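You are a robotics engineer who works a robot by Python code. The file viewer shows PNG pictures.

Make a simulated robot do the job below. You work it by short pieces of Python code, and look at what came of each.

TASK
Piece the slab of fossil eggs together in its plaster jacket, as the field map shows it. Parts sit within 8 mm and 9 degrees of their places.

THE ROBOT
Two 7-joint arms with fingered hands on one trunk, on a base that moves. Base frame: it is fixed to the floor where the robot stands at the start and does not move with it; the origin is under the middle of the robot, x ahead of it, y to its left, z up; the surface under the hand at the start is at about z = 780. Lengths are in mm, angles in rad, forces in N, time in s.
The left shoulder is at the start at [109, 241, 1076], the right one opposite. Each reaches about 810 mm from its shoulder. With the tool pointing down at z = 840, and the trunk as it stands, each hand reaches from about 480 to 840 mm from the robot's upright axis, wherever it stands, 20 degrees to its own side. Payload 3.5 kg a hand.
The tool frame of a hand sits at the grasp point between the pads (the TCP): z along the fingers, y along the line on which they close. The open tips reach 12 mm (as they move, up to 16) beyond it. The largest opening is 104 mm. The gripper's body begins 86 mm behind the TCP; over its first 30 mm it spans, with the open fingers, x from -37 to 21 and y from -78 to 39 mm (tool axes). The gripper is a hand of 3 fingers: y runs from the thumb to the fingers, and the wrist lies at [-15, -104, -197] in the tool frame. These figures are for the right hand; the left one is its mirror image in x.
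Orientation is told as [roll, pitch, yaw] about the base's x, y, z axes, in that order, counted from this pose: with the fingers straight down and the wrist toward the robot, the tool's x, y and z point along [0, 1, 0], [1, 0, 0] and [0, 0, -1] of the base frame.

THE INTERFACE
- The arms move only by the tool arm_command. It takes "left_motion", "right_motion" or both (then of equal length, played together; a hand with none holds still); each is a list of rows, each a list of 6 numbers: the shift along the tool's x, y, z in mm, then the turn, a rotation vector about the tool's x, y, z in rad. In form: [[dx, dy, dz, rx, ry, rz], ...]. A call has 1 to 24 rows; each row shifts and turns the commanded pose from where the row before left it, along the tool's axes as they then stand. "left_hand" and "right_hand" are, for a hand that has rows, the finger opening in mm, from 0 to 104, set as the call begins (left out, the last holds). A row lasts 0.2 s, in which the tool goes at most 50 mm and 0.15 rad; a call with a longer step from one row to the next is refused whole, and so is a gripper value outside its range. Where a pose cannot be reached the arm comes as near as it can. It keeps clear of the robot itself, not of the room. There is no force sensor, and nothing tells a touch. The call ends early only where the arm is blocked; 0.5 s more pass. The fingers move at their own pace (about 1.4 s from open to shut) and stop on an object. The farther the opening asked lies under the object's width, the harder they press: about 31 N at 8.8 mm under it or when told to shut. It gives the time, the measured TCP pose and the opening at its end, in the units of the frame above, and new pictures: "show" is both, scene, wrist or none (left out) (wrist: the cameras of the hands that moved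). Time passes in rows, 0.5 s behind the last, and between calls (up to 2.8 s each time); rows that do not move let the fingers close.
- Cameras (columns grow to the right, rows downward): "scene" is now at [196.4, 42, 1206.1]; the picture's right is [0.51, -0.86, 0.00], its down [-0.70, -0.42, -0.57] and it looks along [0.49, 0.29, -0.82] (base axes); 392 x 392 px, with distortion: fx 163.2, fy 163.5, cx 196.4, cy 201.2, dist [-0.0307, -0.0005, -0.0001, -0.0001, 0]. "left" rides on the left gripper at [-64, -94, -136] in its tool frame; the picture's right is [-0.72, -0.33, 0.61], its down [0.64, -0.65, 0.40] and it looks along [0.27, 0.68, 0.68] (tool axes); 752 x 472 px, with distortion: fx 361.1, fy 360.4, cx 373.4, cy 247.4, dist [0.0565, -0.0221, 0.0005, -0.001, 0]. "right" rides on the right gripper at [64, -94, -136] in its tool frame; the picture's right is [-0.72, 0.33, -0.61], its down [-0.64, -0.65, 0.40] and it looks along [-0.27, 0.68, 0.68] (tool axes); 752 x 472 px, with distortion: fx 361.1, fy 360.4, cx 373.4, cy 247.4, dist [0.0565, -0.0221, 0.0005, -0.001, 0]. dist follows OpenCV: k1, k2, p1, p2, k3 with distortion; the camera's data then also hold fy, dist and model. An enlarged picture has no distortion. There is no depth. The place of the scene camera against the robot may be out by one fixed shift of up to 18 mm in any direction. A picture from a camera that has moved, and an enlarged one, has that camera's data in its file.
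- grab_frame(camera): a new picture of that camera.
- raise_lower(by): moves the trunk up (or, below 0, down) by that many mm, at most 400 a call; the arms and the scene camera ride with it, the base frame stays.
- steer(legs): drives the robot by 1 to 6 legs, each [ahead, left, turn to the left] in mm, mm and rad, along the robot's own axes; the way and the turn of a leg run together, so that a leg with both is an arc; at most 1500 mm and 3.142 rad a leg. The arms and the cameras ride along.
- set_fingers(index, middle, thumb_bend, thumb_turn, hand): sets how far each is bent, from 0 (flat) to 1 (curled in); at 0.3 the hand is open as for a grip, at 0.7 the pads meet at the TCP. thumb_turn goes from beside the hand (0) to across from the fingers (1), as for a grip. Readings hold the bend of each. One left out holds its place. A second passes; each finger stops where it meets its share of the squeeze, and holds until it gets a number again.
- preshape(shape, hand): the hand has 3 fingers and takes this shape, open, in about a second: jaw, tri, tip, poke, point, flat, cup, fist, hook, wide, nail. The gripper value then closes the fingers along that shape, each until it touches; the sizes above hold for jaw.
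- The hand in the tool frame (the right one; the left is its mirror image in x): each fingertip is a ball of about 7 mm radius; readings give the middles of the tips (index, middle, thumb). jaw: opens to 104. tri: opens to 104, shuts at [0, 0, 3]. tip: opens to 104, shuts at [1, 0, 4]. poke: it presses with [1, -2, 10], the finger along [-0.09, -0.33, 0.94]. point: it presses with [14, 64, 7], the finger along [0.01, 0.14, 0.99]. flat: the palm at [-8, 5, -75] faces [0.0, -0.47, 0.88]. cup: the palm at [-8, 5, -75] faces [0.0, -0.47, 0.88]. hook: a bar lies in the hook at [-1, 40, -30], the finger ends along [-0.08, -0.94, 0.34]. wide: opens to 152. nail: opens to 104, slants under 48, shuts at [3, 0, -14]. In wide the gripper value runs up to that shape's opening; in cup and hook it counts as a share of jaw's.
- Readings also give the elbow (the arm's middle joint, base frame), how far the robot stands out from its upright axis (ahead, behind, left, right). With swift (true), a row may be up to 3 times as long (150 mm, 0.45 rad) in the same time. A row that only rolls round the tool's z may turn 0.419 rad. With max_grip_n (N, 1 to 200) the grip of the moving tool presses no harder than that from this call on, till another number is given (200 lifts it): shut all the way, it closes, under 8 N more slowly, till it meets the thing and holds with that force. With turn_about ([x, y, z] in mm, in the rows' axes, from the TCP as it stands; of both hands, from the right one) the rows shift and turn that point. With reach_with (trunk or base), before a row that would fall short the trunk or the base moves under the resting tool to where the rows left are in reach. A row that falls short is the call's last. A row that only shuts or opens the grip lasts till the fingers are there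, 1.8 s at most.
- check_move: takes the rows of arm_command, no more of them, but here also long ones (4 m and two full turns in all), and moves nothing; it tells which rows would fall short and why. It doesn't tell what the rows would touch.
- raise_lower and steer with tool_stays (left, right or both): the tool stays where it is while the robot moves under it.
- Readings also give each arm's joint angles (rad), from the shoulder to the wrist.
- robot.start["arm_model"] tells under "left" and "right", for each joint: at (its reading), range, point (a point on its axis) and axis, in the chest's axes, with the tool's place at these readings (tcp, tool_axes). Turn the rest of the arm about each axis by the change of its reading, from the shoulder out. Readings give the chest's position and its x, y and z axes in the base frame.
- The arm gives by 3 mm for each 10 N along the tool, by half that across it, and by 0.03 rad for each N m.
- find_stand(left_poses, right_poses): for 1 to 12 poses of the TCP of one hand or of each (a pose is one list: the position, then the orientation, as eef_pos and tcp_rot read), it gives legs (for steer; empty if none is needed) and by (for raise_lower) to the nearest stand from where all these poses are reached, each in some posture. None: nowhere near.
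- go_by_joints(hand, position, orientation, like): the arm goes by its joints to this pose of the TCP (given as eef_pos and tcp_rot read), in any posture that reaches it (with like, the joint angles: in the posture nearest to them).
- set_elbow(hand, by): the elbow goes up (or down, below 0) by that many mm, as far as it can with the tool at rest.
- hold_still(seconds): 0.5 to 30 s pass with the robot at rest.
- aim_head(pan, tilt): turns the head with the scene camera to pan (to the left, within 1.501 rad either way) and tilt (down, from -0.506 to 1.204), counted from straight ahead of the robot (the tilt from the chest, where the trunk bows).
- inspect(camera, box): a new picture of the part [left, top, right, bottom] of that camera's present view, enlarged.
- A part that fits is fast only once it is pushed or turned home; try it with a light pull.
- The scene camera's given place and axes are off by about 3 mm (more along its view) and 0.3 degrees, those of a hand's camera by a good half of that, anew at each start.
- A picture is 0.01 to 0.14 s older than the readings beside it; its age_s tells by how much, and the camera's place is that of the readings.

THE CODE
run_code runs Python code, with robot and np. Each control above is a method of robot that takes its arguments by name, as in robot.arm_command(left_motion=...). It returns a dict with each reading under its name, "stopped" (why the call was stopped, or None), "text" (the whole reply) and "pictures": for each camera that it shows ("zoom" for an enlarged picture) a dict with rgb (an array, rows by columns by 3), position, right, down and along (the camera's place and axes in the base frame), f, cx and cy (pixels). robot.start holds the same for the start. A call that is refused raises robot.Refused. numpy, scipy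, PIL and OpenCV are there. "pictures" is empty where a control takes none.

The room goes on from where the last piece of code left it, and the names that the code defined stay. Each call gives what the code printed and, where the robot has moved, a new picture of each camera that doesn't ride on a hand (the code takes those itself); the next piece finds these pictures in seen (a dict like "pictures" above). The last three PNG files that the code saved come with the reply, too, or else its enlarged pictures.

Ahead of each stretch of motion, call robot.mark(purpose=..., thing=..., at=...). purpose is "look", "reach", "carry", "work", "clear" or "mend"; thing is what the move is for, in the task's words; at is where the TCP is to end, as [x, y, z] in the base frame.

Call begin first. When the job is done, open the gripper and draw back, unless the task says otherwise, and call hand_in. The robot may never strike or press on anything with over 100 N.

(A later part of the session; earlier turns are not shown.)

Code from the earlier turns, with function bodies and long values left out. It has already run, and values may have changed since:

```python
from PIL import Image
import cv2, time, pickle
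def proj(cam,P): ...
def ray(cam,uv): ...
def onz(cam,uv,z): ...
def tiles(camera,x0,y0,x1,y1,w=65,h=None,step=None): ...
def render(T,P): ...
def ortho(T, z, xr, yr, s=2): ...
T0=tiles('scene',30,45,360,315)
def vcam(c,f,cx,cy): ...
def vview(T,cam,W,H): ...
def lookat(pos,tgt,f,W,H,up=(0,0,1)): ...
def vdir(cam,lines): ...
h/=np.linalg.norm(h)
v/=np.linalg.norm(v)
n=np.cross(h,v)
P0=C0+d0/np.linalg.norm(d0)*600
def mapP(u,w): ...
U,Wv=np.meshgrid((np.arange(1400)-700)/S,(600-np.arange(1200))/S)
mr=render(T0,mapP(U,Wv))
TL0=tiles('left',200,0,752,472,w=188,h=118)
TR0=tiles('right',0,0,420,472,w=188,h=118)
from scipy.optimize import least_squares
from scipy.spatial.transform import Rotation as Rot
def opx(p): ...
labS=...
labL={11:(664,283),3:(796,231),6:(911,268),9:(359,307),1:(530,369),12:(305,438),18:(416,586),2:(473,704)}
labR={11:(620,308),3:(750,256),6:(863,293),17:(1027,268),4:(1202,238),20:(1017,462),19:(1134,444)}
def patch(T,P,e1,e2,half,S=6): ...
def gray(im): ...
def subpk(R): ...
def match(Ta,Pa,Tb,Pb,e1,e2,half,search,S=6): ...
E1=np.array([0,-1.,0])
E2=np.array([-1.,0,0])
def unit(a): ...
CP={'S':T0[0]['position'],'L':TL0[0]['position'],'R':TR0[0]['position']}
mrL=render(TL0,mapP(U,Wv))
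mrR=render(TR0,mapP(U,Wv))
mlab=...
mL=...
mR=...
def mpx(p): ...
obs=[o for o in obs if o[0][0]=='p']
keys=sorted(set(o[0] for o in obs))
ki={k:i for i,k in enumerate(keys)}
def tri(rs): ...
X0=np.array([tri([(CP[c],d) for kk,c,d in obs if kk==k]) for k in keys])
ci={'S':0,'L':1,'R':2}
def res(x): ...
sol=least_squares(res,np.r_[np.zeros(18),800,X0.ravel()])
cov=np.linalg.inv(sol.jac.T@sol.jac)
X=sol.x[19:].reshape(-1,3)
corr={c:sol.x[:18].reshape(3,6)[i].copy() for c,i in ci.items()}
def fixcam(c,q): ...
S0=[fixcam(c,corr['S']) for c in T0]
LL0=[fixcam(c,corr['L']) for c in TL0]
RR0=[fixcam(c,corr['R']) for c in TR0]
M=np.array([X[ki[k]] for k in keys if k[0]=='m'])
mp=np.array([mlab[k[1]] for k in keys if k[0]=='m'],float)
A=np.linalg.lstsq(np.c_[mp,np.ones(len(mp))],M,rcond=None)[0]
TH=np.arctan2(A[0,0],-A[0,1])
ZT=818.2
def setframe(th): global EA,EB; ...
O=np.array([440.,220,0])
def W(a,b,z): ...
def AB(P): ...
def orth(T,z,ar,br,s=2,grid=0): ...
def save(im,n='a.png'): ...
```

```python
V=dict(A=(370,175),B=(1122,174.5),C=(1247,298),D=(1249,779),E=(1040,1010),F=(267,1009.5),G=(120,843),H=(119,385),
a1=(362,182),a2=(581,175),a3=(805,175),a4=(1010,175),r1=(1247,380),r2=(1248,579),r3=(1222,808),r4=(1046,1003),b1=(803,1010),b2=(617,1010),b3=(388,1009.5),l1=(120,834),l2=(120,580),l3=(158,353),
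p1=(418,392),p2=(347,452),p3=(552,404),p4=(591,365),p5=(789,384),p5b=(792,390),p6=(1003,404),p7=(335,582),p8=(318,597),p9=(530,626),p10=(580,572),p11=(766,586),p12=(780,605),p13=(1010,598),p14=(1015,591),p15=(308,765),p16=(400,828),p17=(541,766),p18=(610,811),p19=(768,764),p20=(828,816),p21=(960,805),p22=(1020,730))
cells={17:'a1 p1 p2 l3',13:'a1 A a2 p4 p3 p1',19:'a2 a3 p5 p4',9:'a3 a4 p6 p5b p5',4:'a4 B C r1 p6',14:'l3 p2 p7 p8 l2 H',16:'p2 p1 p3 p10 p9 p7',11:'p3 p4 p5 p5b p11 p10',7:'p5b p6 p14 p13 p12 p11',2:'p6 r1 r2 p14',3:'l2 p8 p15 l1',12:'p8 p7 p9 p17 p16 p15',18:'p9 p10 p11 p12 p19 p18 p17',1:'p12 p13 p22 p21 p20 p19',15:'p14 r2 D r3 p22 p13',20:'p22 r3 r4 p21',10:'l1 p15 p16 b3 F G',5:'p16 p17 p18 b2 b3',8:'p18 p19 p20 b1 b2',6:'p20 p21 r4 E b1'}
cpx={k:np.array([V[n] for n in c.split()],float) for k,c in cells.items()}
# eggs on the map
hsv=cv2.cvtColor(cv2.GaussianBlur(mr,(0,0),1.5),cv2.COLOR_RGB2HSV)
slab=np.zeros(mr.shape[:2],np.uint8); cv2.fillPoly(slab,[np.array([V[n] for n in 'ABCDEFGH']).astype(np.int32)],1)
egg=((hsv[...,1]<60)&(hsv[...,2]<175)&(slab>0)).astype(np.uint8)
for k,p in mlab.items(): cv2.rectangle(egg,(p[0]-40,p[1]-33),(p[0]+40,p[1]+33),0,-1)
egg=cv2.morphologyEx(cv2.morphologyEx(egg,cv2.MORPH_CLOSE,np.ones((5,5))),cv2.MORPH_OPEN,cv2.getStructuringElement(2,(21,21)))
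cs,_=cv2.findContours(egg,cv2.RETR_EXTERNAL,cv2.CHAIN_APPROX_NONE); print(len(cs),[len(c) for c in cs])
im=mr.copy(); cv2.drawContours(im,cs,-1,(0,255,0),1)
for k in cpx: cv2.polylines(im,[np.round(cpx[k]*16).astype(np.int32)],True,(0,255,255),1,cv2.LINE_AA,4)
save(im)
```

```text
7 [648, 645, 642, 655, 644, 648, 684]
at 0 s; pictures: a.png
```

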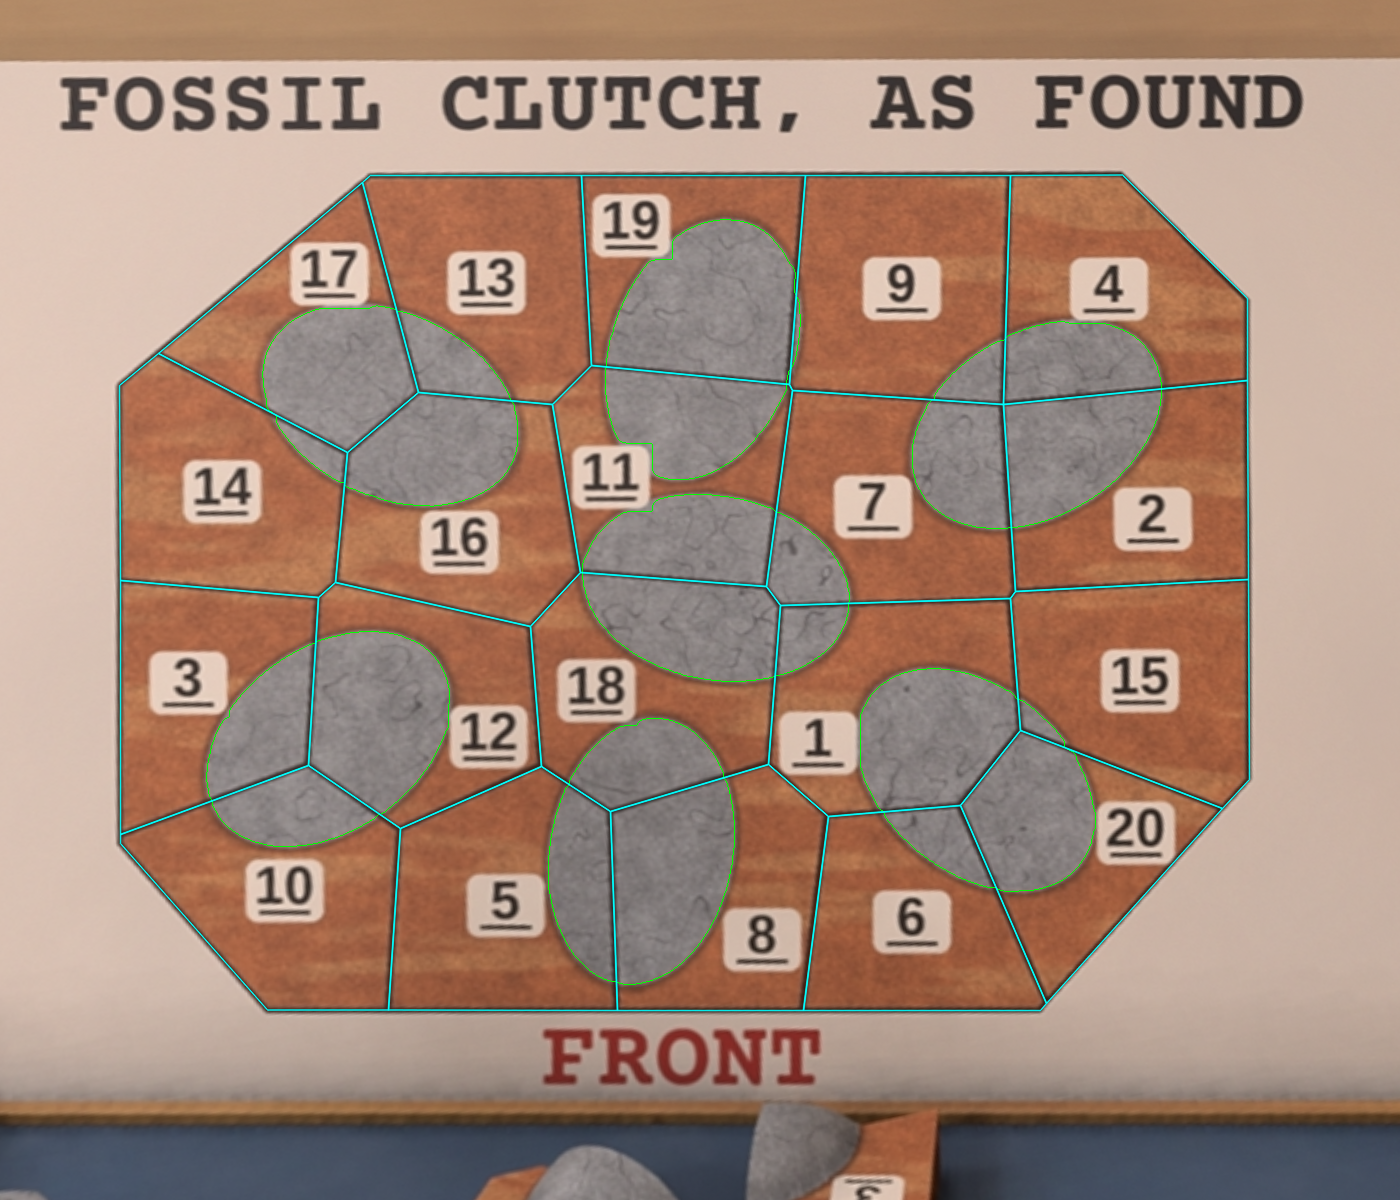

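```python
from scipy.ndimage import map_coordinates
from scipy.optimize import minimize
ELL=[cv2.fitEllipse(c) for c in cs]
print([(np.round(e[0]),np.round(e[1]),round(e[2])) for e in ELL])
MC=np.array([684,592.3]); SC=0.24
def m2s(p,sc=None): p=np.asarray(p,float); return (p-MC)*np.array([1,-1])*(sc or SC)
def R2(t): return np.array([[np.cos(t),-np.sin(t)],[np.sin(t),np.cos(t)]])
eggm=np.zeros(mr.shape[:2],np.uint8)
for e in ELL: cv2.ellipse(eggm,e,1,-1)
labT={}
for k in labS:
    d=unit(opx(labS[k])-CP['S']); d=Rot.from_rotvec(corr['S'][3:]/1000).apply(d); p=S0[0]['position']; labT[k]=AB(p+d*(ZT-p[2])/d[2])
mrb=cv2.GaussianBlur(mr.astype(np.float32),(0,0),1.0)
def cellpts(k,er=8,step=2):
    m=np.zeros(mr.shape[:2],np.uint8); cv2.fillPoly(m,[cpx[k].astype(np.int32)],1)
    m=cv2.erode(m,cv2.getStructuringElement(2,(2*er+1,)*2)); m[cv2.dilate(eggm,np.ones((9,9)))>0]=0
    yy,xx=np.nonzero(m[::step,::step]); return np.c_[xx,yy]*step
def samp(im,xy):
    return cv2.remap(im,xy[:,0].astype(np.float32)[None],xy[:,1].astype(np.float32)[None],cv2.INTER_LINEAR)[0]
def fitlab(T,k,c0,z,t0=None,freescale=False,half=55):
    S=4; im=orth(T,z,(c0[0]-half,c0[0]+half),(c0[1]-half,c0[1]+half),S).astype(np.float32)
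    pts=cellpts(k); ref=mrb[pts[:,1],pts[:,0]]; rel=(pts-np.array(mlab[k]))*np.array([1,-1])
    def cost(x,rob=True):
        sc=x[3] if len(x)>3 else SC
        q=(rel*sc)@R2(x[2]).T+x[:2]; xy=np.c_[(q[:,0]+half)*S,(half-q[:,1])*S]
        val=samp(im,xy); g=np.median(val/np.maximum(ref,1),0)
        e=np.linalg.norm(val/g-ref,axis=1)
        return np.mean(np.log1p((e/15)**2))
    if t0 is None:
        ts=np.radians(np.arange(0,360,3)); t0=ts[np.argmin([cost(np.array([0,0,t])) for t in ts])]
    x=np.array([0,0,t0]+([SC] if freescale else [])); st=np.array([1,1,0.04]+([0.005] if freescale else []))
    r=minimize(cost,x,method='Nelder-Mead',options=dict(initial_simplex=np.vstack([x,x+np.diag(st)]),xatol=1e-3,fatol=1e-5))
    return c0+r.x[:2],r.x[2],(r.x[3] if freescale else SC),r.fun
fit={}
for k in sorted(labT):
    fit[k]=fitlab(S0,k,labT[k],ZT,freescale=True); print(k,fit[k][0].round(1),round(np.degrees(fit[k][1]),1),round(fit[k][2],4),round(fit[k][3],2))
```

```text
[(array([641., 851.]), array([183., 268.]), 10), (array([976., 780.]), array([183., 268.]), 130), (array([328., 739.]), array([183., 268.]), 55), (array([716., 588.]), array([183., 268.]), 99), (array([1036.,  424.]), array([183., 268.]), 60), (array([390., 405.]), array([183., 268.]), 114), (array([703., 348.]), array([183., 263.]), 20)]
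1 [-122.3  146.1] 139.0 0.2349 0.41
2 [-206.9  -56.7] 109.3 0.234 0.34
3 [ 63.8 193.5] 179.4 0.2367 0.35
4 [354.2 137.9] 324.7 0.2353 0.36
5 [-349.7   20.5] 30.6 0.2363 0.24
6 [130.4 153. ] 289.8 0.235 0.2
7 [-319.7  199.4] 139.3 0.235 0.35
8 [-368.9  123.4] 160.8 0.2355 1.03
9 [-221.   209.5] 173.7 0.2349 0.26
10 [307.2 -85.7] 16.0 0.235 0.5
11 [-26.4 178.7] 337.9 0.2389 1.07
12 [-274.   133.8] 113.5 0.2357 0.64
13 [ 214.1 -105.3] 277.5 0.2355 0.61
14 [384. -60.] 179.4 0.2339 1.25
15 [-364.4 -102.2] 198.4 0.2344 0.21
16 [372.5  16.2] 315.2 0.2361 0.69
17 [238.  144.6] 276.0 0.2366 0.69
18 [-225.1   25.2] 353.0 0.2353 0.44
19 [280.   16.6] 11.6 0.2378 0.79
20 [202.8  22.8] 202.4 0.2352 0.25
at 0 s; pictures: none, as the robot has not moved
```

```python
SC=0.2352
def centroid(P):
    x,y=P.T; c=x*np.roll(y,-1)-np.roll(x,-1)*y; A=c.sum()/2
    return np.array([((x+np.roll(x,-1))*c).sum(),((y+np.roll(y,-1))*c).sum()])/(6*A)
CELL={k:m2s(cpx[k])[::-1] for k in cpx}  # ccw
CEN={k:centroid(CELL[k]) for k in CELL}
LAB={k:m2s(mlab[k]) for k in mlab}
pose={}
for k in sorted(labT):
    c,t,_,f=fitlab(S0,k,fit[k][0],ZT,fit[k][1]); pose[k]=np.r_[c+R2(t)@(CEN[k]-LAB[k]),t]
def poly(k,ps,P=None): return ((CELL[k] if P is None else P)-CEN[k])@R2(ps[2]).T+ps[:2]
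def overlay(T,k,ps,z,half=50,S=6,zb=None,P=None):
    c=ps[:2]; im=orth(T,z,(c[0]-half,c[0]+half),(c[1]-half,c[1]+half),S)
    def px(q): return np.round(np.c_[(q[:,0]-c[0]+half)*S,(c[1]+half-q[:,1])*S]*16).astype(np.int32)
    q=poly(k,ps,P); cv2.polylines(im,[px(q)],True,(0,255,255),1,cv2.LINE_AA,4)
    if zb is not None:
        cp=T[0]['position']; Pw=W(q[:,0],q[:,1],zb); Pw=cp+(Pw-cp)*(z-cp[2])/(zb-cp[2])
        cv2.polylines(im,[px(AB(Pw))],True,(255,255,0),1,cv2.LINE_AA,4)
    cv2.putText(im,str(k),(5,20),0,0.7,(255,255,255),2)
    return im
def grid(ims,n):
    ims=list(ims)+[np.zeros_like(ims[0])]*((-len(ims))%n)
    return np.vstack([np.hstack(ims[i:i+n]) for i in range(0,len(ims),n)])
ks=sorted(pose)
save(grid([overlay(S0,k,pose[k],ZT,45,5,ZT-26) for k in ks[:12]],4),'a.png')
save(grid([overlay(S0,k,pose[k],ZT,45,5,ZT-26) for k in ks[12:]],4),'b.png')
```

```text
Traceback (most recent call last):
  File "code12", line 26, in <module>
    save(grid([overlay(S0,k,pose[k],ZT,45,5,ZT-26) for k in ks[:12]],4),'a.png')
         ~~~~^^^^^^^^^^^^^^^^^^^^^^^^^^^^^^^^^^^^^^^^^^^^^^^^^^^^^^^^^^
  File "code12", line 24, in grid
    return np.vstack([np.hstack(ims[i:i+n]) for i in range(0,len(ims),n)])
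                      ~~~~~~~~~^^^^^^^^^^^^
ValueError: all the input array dimensions except for the concatenation axis must match exactly, but along dimension 0, the array at index 0 has size 450 and the array at index 3 has size 449
at 0 s; pictures: none, as the robot has not moved
```

```python
def orth(T,z,ar,br,s=2,grid=0):
    a=ar[0]+np.arange(int(round((ar[1]-ar[0])*s)))/s; b=br[1]-np.arange(int(round((br[1]-br[0])*s)))/s
    A_,B_=np.meshgrid(a,b); im=render(T,W(A_,B_,z))
    if grid:
        for x in range(int(np.ceil(ar[0]/grid))*grid,int(ar[1]),grid):
            px=int(round((x-ar[0])*s)); cv2.line(im,(px,0),(px,8),(255,255,0),1); cv2.putText(im,str(x),(px+2,20),0,0.4,(255,255,0),1)
        for y in range(int(np.ceil(br[0]/grid))*grid,int(br[1]),grid):
            py=int(round((br[1]-y)*s)); cv2.line(im,(0,py),(8,py),(255,255,0),1); cv2.putText(im,str(y),(10,py+4),0,0.4,(255,255,0),1)
    return im
save(grid([overlay(S0,k,pose[k],ZT,45,5,ZT-26) for k in ks[:12]],4),'a.png')
save(grid([overlay(S0,k,pose[k],ZT,45,5,ZT-26) for k in ks[12:]],4),'b.png')
```

```text
at 0 s; pictures: a.png, b.png
```

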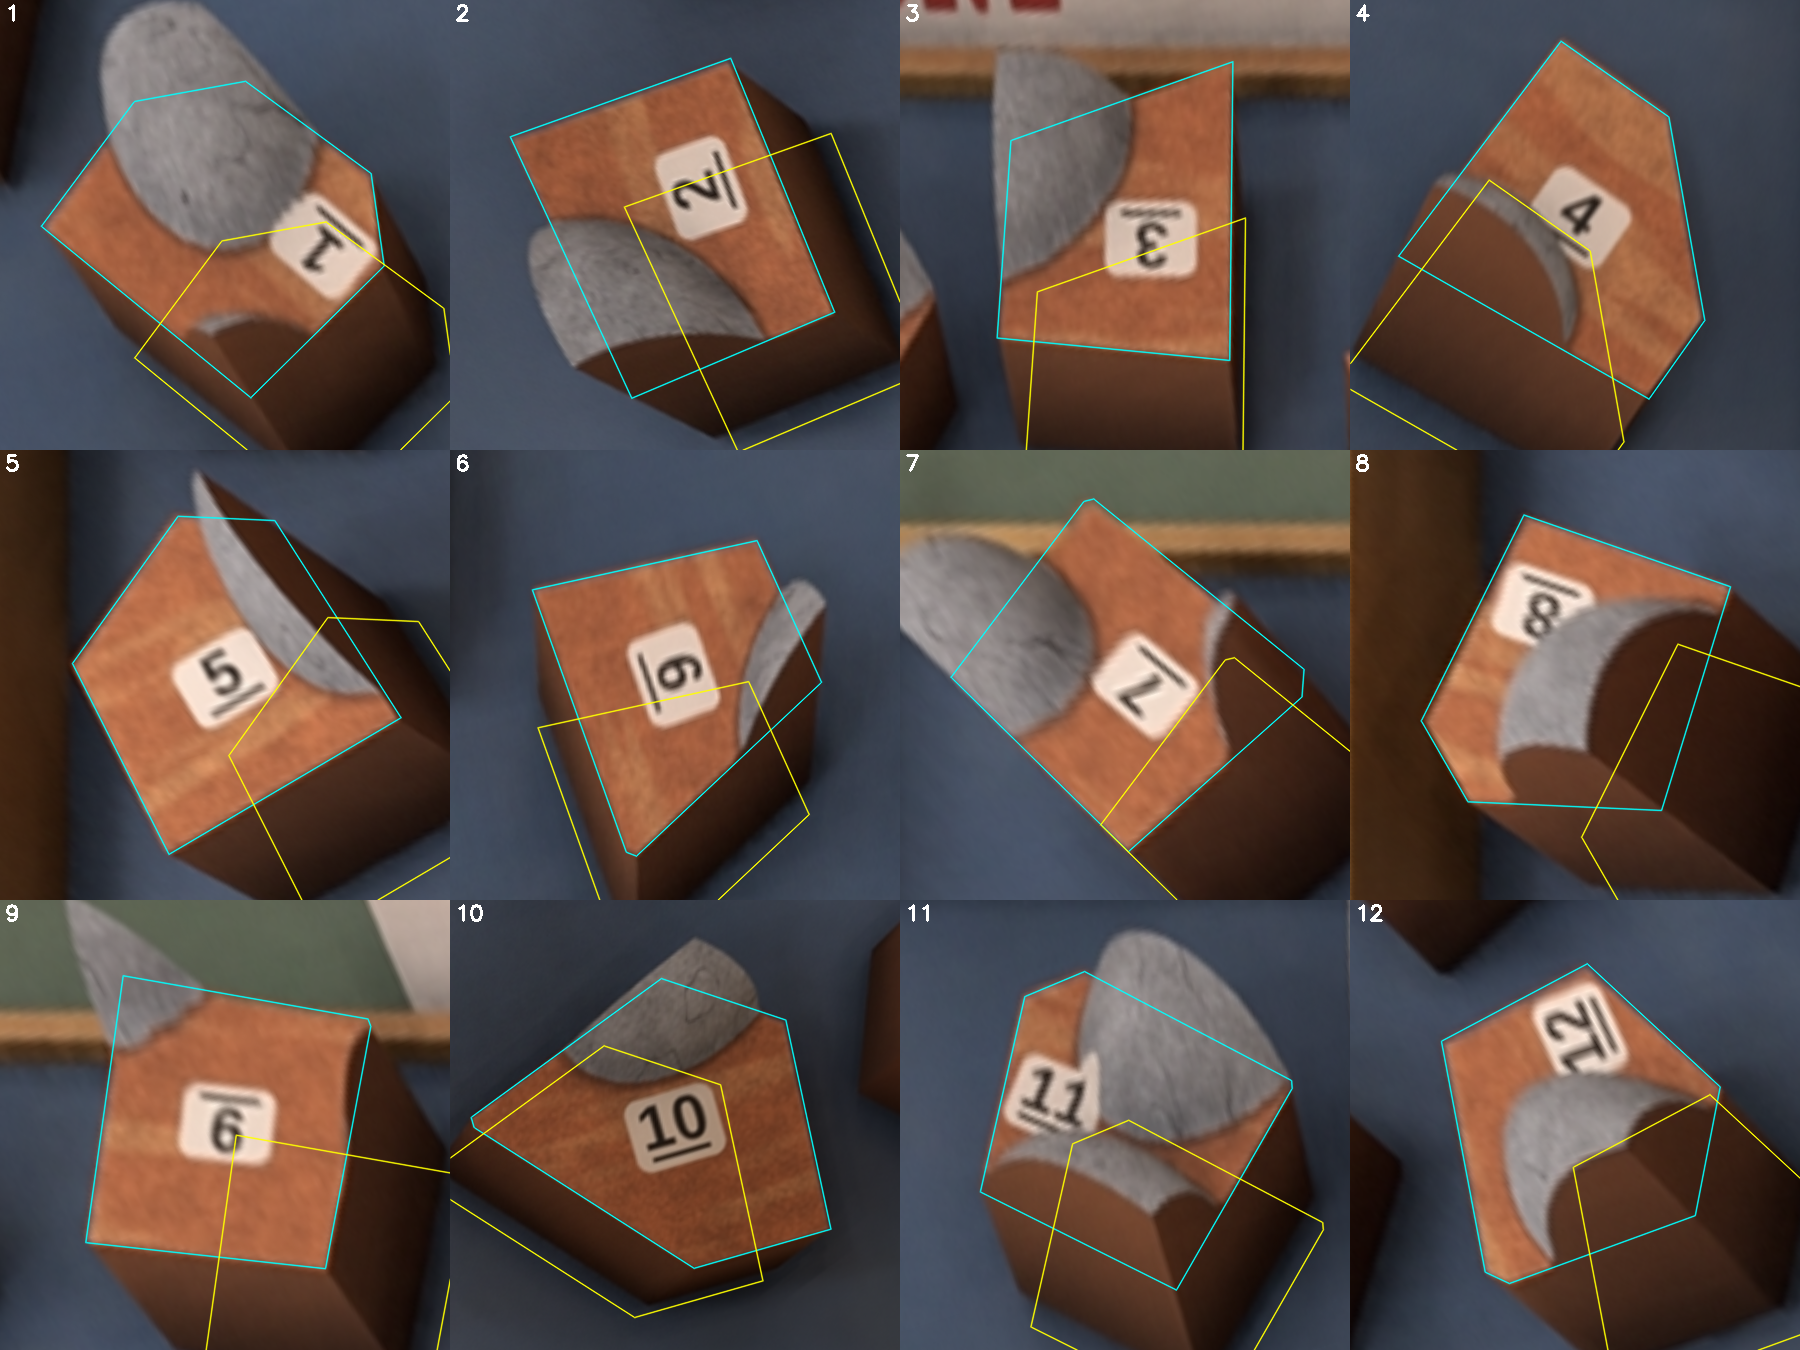

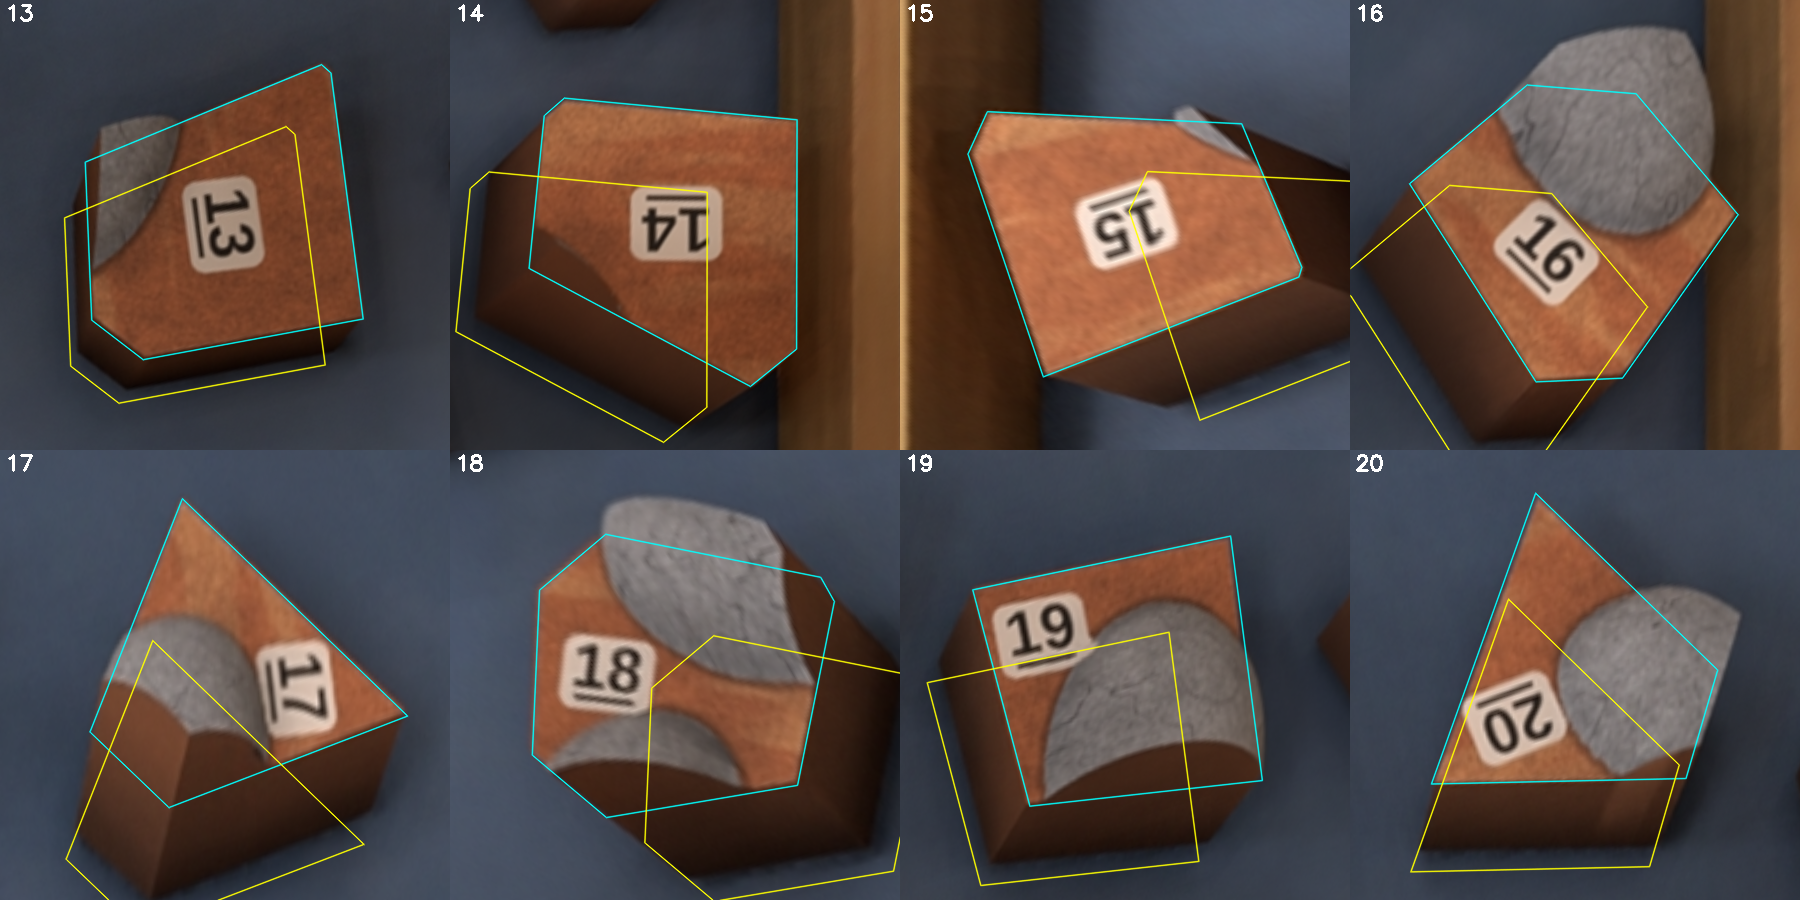

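```python
def ov2(T,k,z,half=42,S=6):
    ps=pose[k];c=ps[:2]; im=orth(T,z,(c[0]-half,c[0]+half),(c[1]-half,c[1]+half),S)
    im=(255*(im/255.)**0.6).astype(np.uint8)
    q=poly(k,ps); cv2.polylines(im,[np.round(np.c_[(q[:,0]-c[0]+half)*S,(c[1]+half-q[:,1])*S]*16).astype(np.int32)],True,(0,255,255),1,cv2.LINE_AA,4)
    return im
save(grid([ov2(T,k,ZT-22) for k in (3,6,11) for T in (S0,LL0,RR0)],3),'a.png')
save(orth(S0,ZT-15,(-170,170),(-150,130),5,10),'b.png')
```

```text
at 0 s; pictures: a.png, b.png
```

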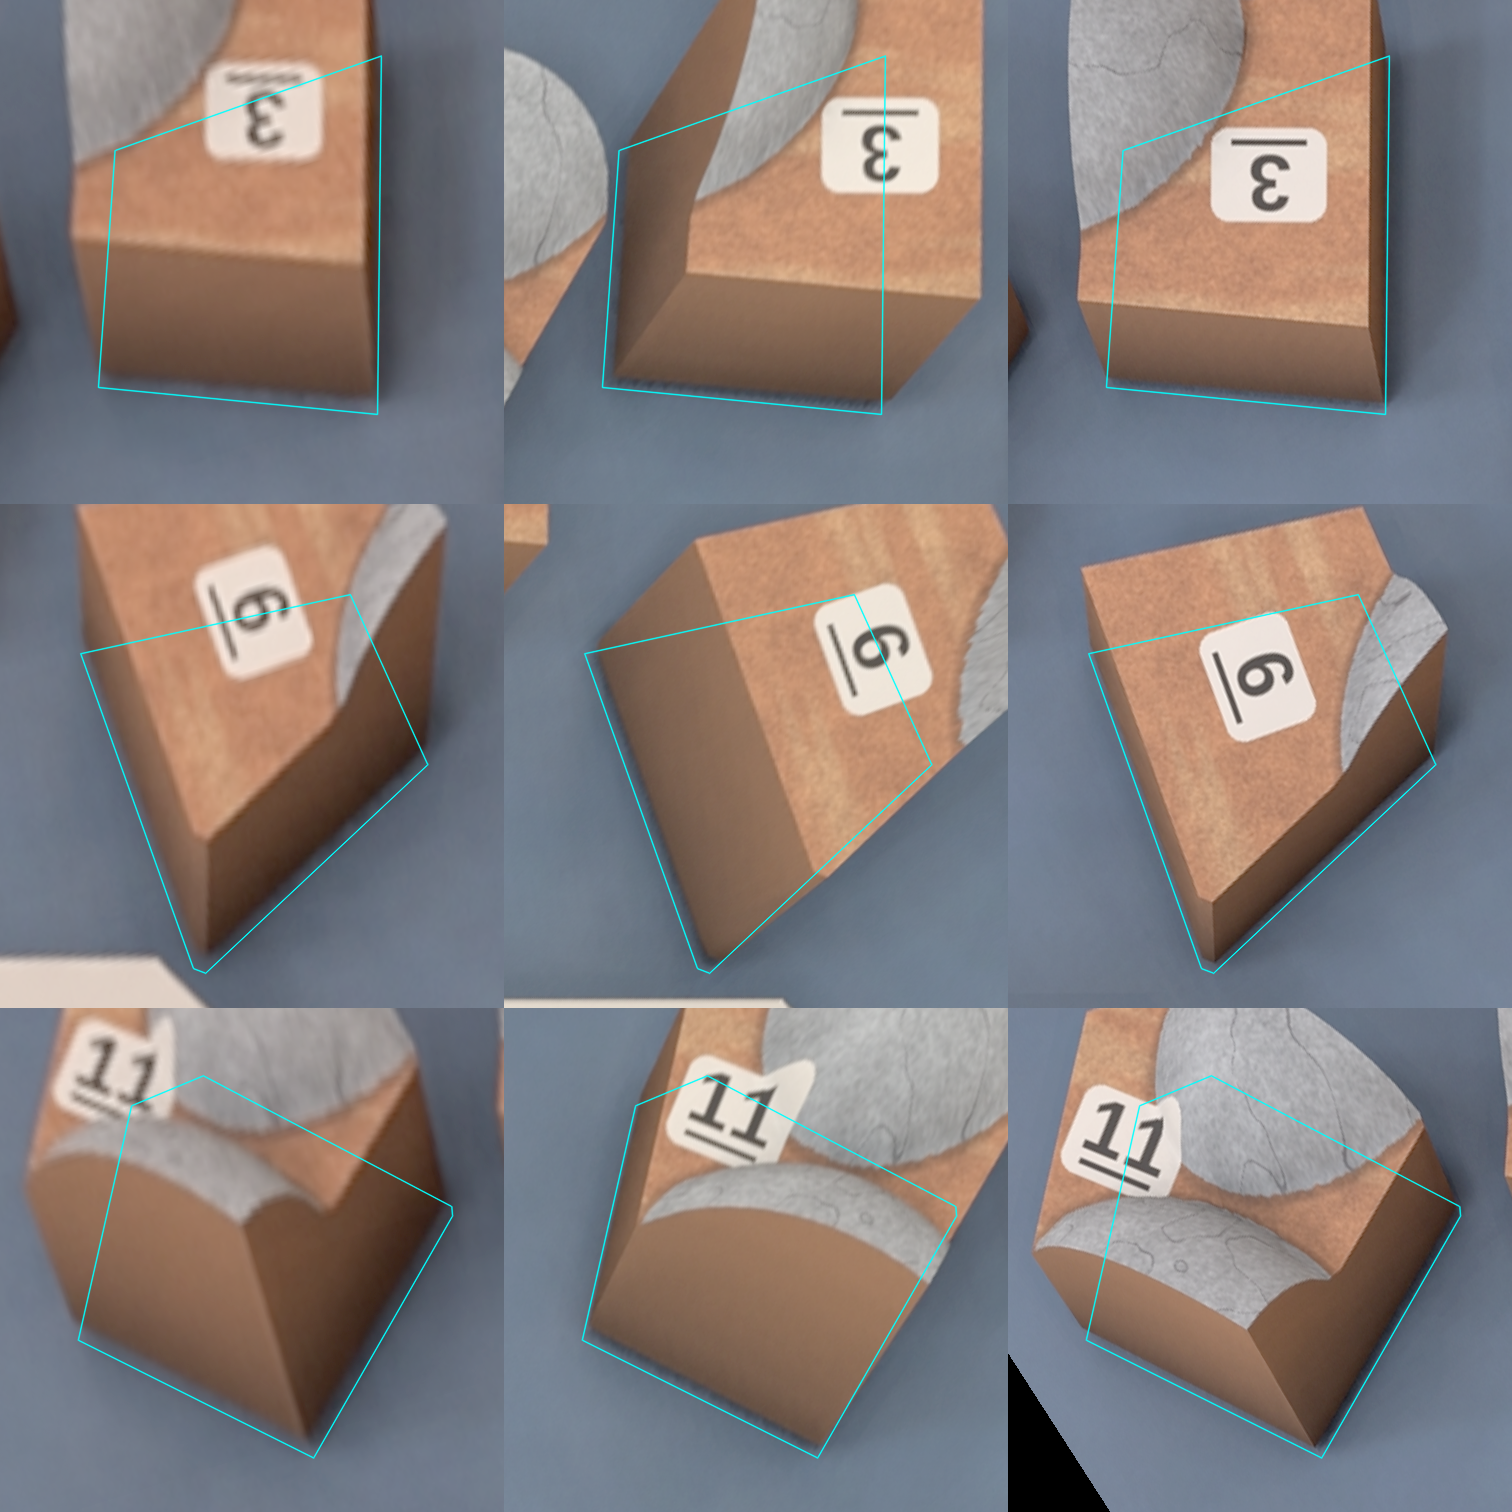

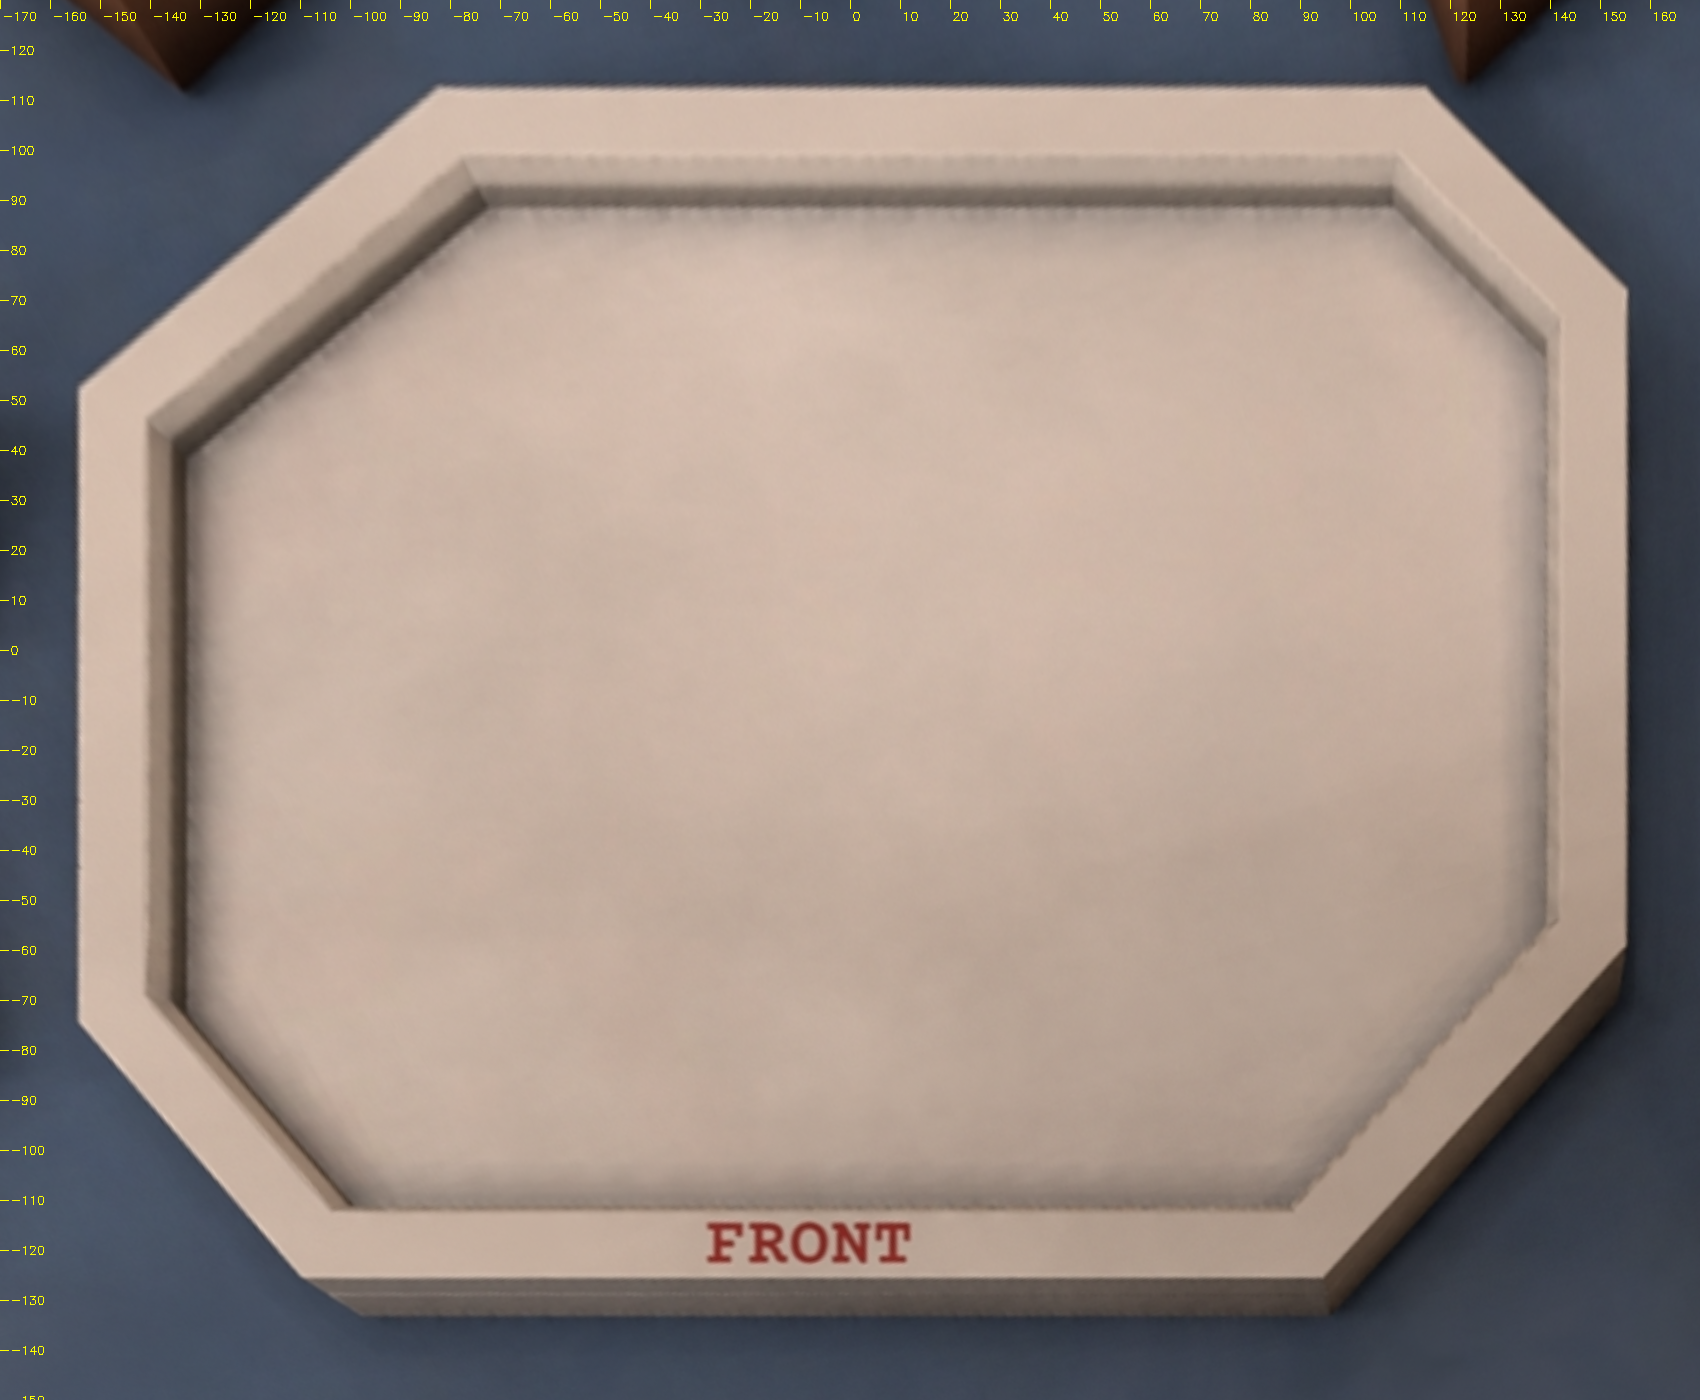

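```python
zz=ZT-5
save(np.vstack([np.hstack([orth(T,zz,(-160,-50),(25,120),7,10) for T in (S0,LL0)]),np.hstack([orth(T,zz,(60,170),(25,120),7,10) for T in (S0,RR0)])]),'a.png')
save(np.vstack([np.hstack([orth(T,zz,(-160,-50),(-135,-40),7,10) for T in (S0,LL0)]),np.hstack([orth(LL0,zz,(60,170),(25,120),7,10),orth(RR0,zz,(60,170),(-135,-40),7,10)])]),'b.png')
```

```text
at 0 s; pictures: a.png, b.png
```

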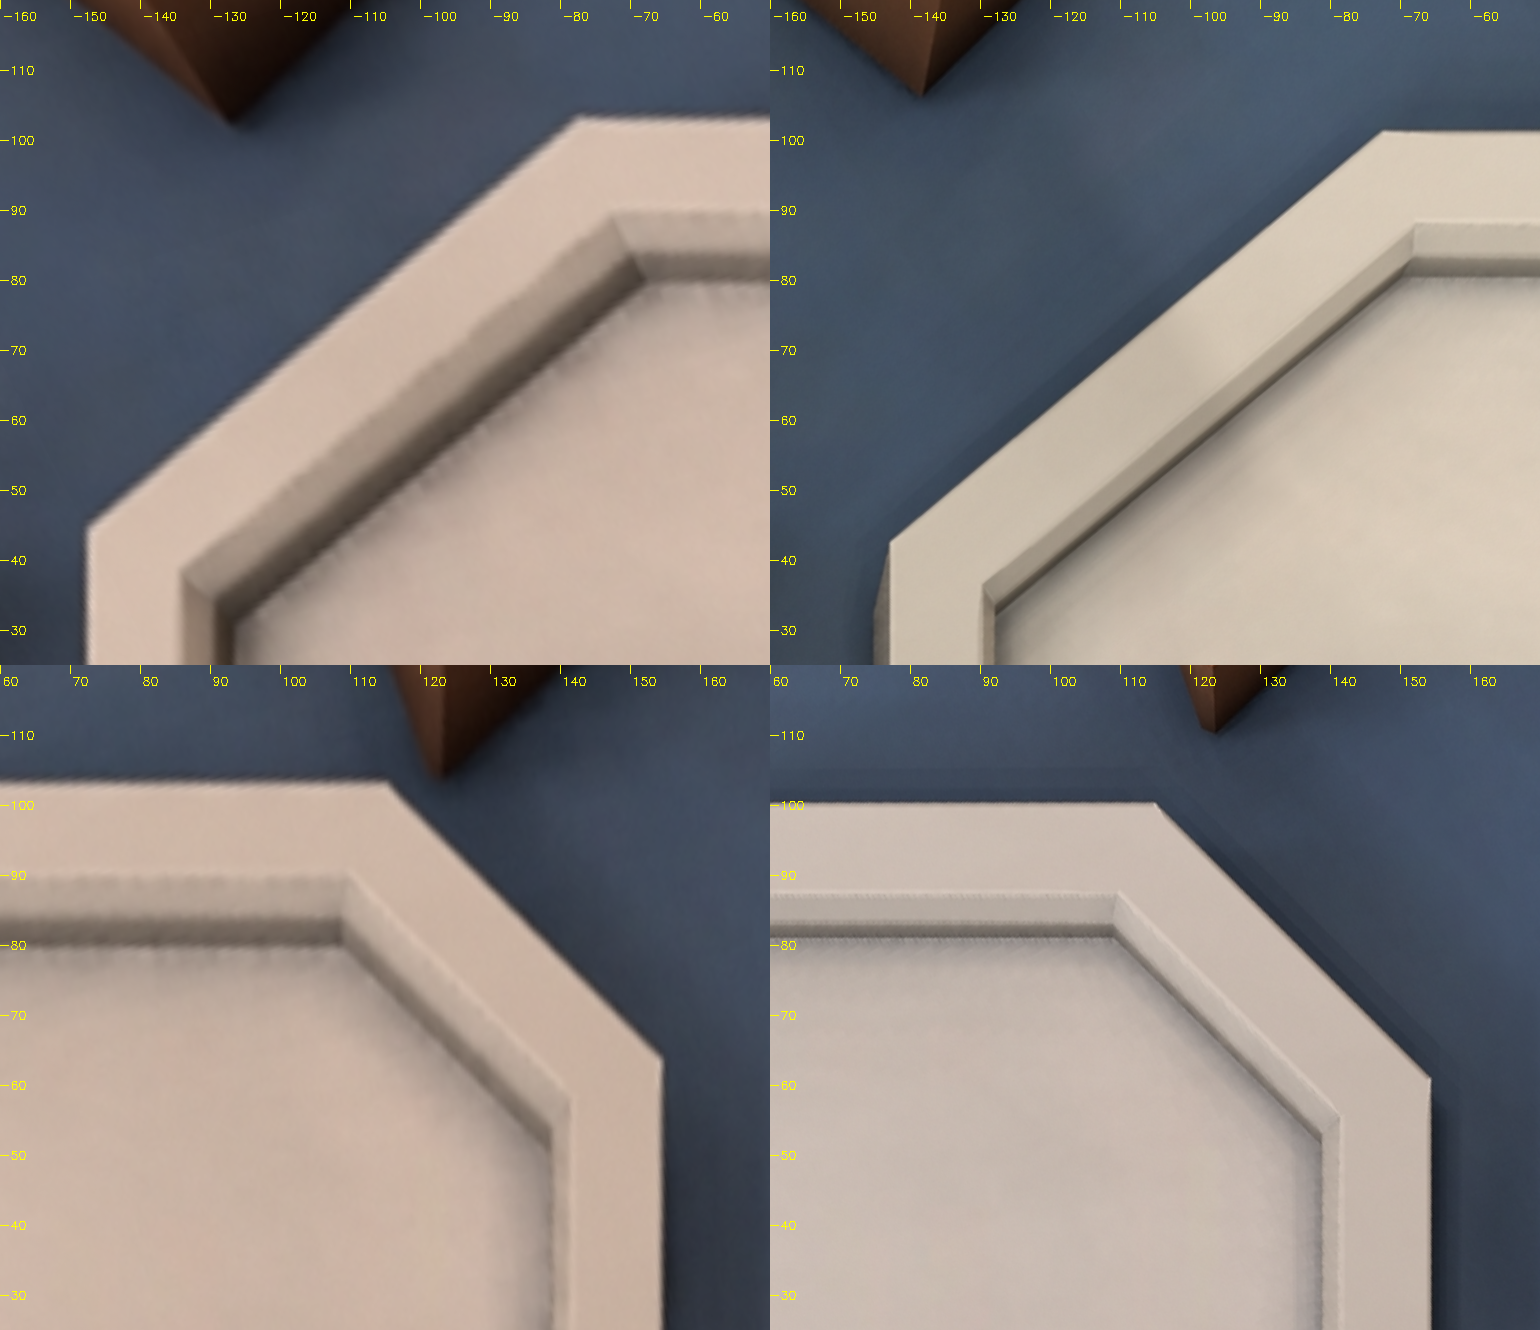

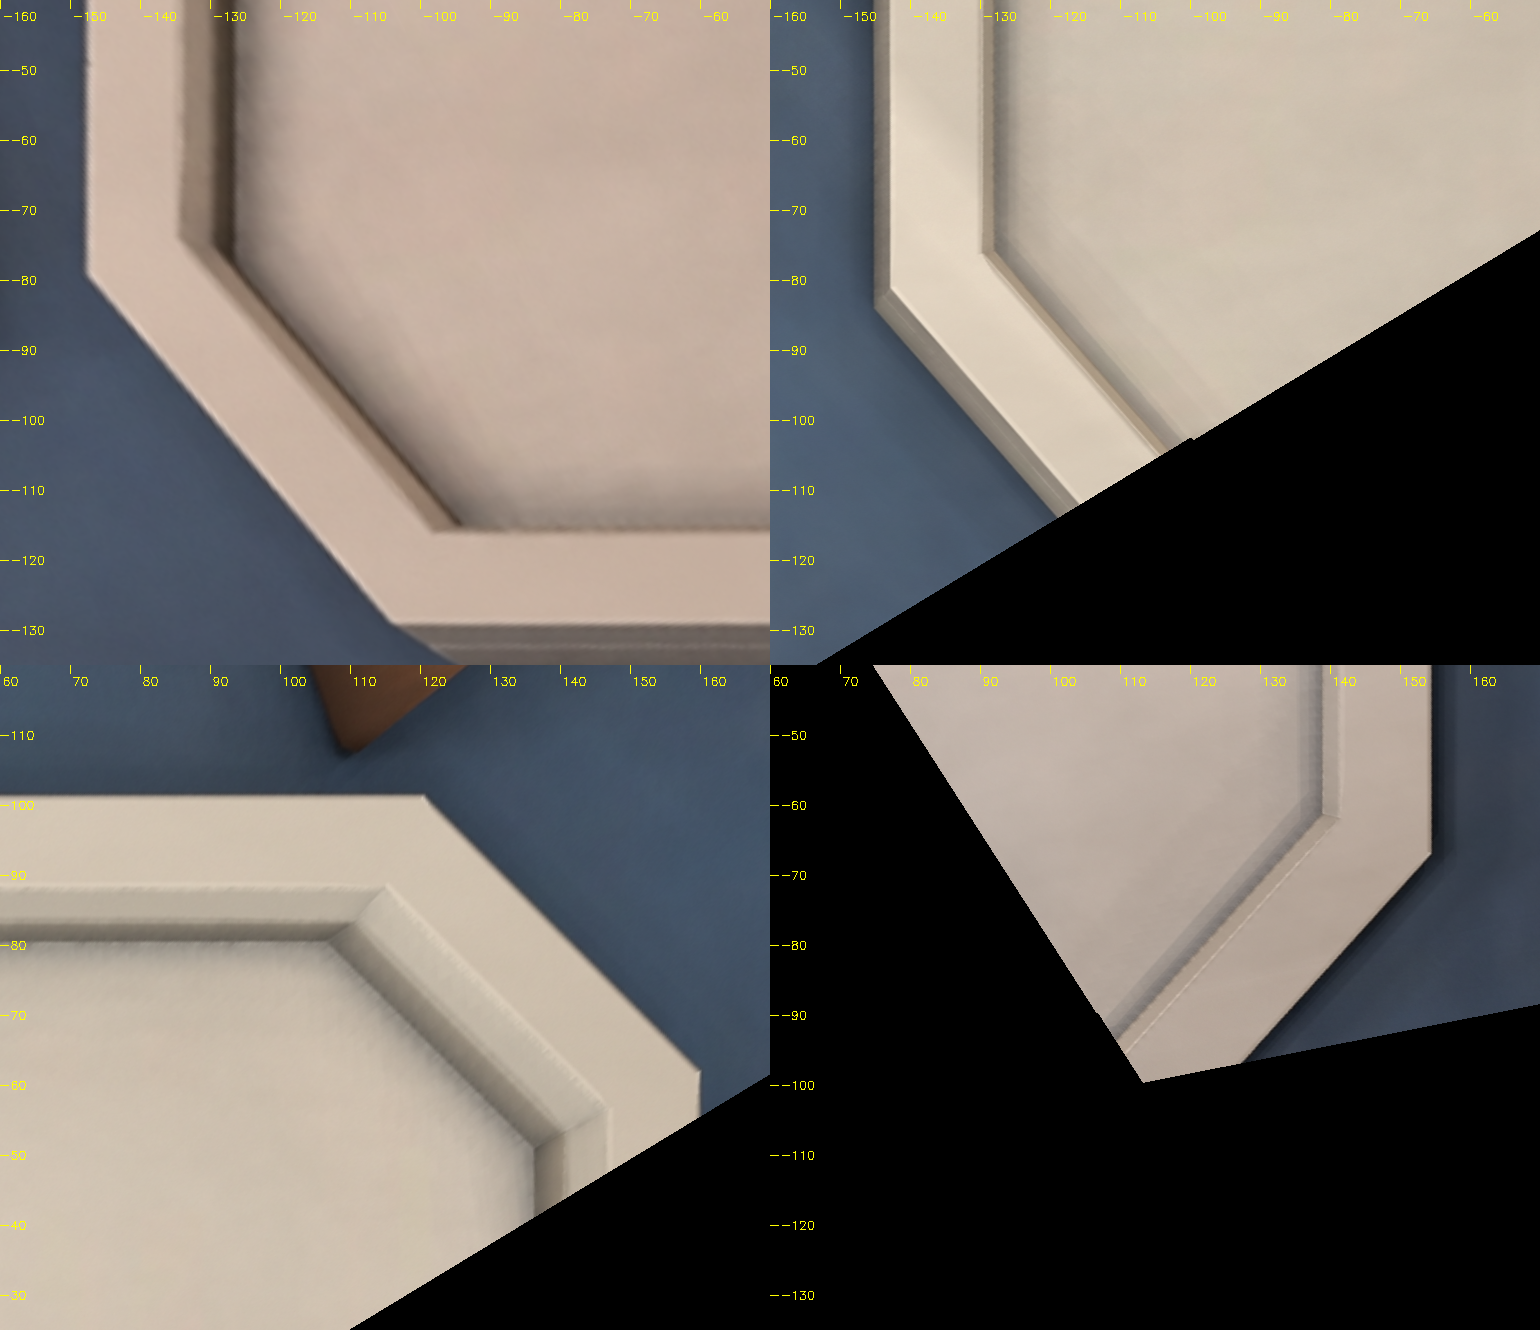

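```python
def tp(items):
    rs=[]
    for T,a0,b0,px,py in items:
        P=W(a0+px/7,b0-py/7,zz); rs.append((T[0]['position'],unit(P-T[0]['position'])))
    P=tri(rs); return np.r_[AB(P),P[2]].round(1)
print('outer A',tp([(S0,-160,120,578,118),(LL0,-160,120,1383-770,131)]))
print('outer H',tp([(S0,-160,120,88,527),(LL0,-160,120,891-770,542)]))
print('outer B',tp([(S0,60,120,388,782-665),(RR0,60,120,1155-770,803-665),(LL0,60,120,425,795-665)]))
print('outer C',tp([(S0,60,120,662,1058-665),(RR0,60,120,1431-770,1079-665),(LL0,60,120,700,1071-665)]))
print('outer G',tp([(S0,-160,-40,87,274),(LL0,-160,-40,891-770,289)]))
print('top in B',tp([(S0,60,120,349,877-665),(RR0,60,120,1118-770,893-665),(LL0,60,120,387,886-665)]))
print('mid B',tp([(S0,60,120,342,918-665),(RR0,60,120,1113-770,924-665),(LL0,60,120,355,923-665)]))
print('floor B',tp([(S0,60,120,342,946-665),(RR0,60,120,1113-770,937-665),(LL0,60,120,327,941-665)]))
print('floor A',tp([(S0,-160,120,646,281),(LL0,-160,120,1406-770,277)]))
print('mid A',tp([(S0,-160,120,633,253),(LL0,-160,120,1409-770,258)]))
print('mid H',tp([(S0,-160,120,215,600),(LL0,-160,120,995-770,600)]))
print('floor H',tp([(S0,-160,120,234,621),(LL0,-160,120,995-770,613)]))
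print({n:m2s(V[n]).round(1) for n in 'ABCDEFGH'})
```

```text
outer A [-74.4  97.3 819.3]
outer H [-143.4   39.8  819.2]
outer B [115.4  97.4 819.4]
outer C [154.1  58.6 819.3]
outer G [-143.4  -82.1  819.3]
top in B [110.1  84.6 819.1]
mid B [109.   82.  815.2]
floor B [108.8  82.2 810.6]
floor A [-68.6  81.5 811.4]
mid A [-69.   82.6 814.4]
mid H [-128.2   33.3  814.9]
floor H [-127.7   33.   811.4]
{'A': array([-73.9,  98.1]), 'B': array([103. ,  98.3]), 'C': array([132.4,  69.2]), 'D': array([132.9, -43.9]), 'E': array([ 83.7, -98.2]), 'F': array([-98.1, -98.1]), 'G': array([-132.7,  -59. ]), 'H': array([-132.9,   48.8])}
at 0 s; pictures: none, as the robot has not moved
```

```python
def inset(P,d):
    n=len(P); E=np.roll(P,-1,0)-P; N=np.c_[-E[:,1],E[:,0]]; N/=np.linalg.norm(N,axis=1)[:,None]
    d=np.broadcast_to(d,(n,)); out=[]
    for i in range(n):
        j=i-1; out.append(np.linalg.solve(np.array([N[j],N[i]]),[N[j]@P[j]+d[j],N[i]@P[i]+d[i]]))
    return np.array(out)
ims=[]
for T,k in ((RR0,6),(RR0,20),(RR0,19),(LL0,2),(LL0,9),(RR0,4)):
    c,t,sc,f=fitlab(T,k,fit[k][0],ZT,fit[k][1],freescale=True); print(k,sc,f)
    c,t,sc,f=fitlab(T,k,fit[k][0],ZT,fit[k][1]); ps=np.r_[c+R2(t)@(CEN[k]-LAB[k]),t]; print((ps-pose[k])*[1,1,57.3])
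    ims.append(overlay(T,k,ps,ZT,38,8))
save(grid(ims,3))
```

```text
6 0.2323101381090623 0.40151113271713257
[-0.1050361  -0.13699657 -0.01782741]
20 0.2366603415046465 0.6155739426612854
[-0.12687907  0.0919271   0.13592048]
19 0.23795069287897652 1.0821037292480469
[ 0.05554731 -0.08646279 -0.30121233]
2 0.23333602085664729 0.42108237743377686
[-0.04531993  0.19928661  0.14190577]
9 0.2344922578766254 0.3894137144088745
[ 0.07463578 -0.04501911 -0.12002428]
4 0.23509386784908134 0.3949272036552429
[-0.05719778 -0.07087272 -0.01685063]
at 0 s; pictures: a.png
```

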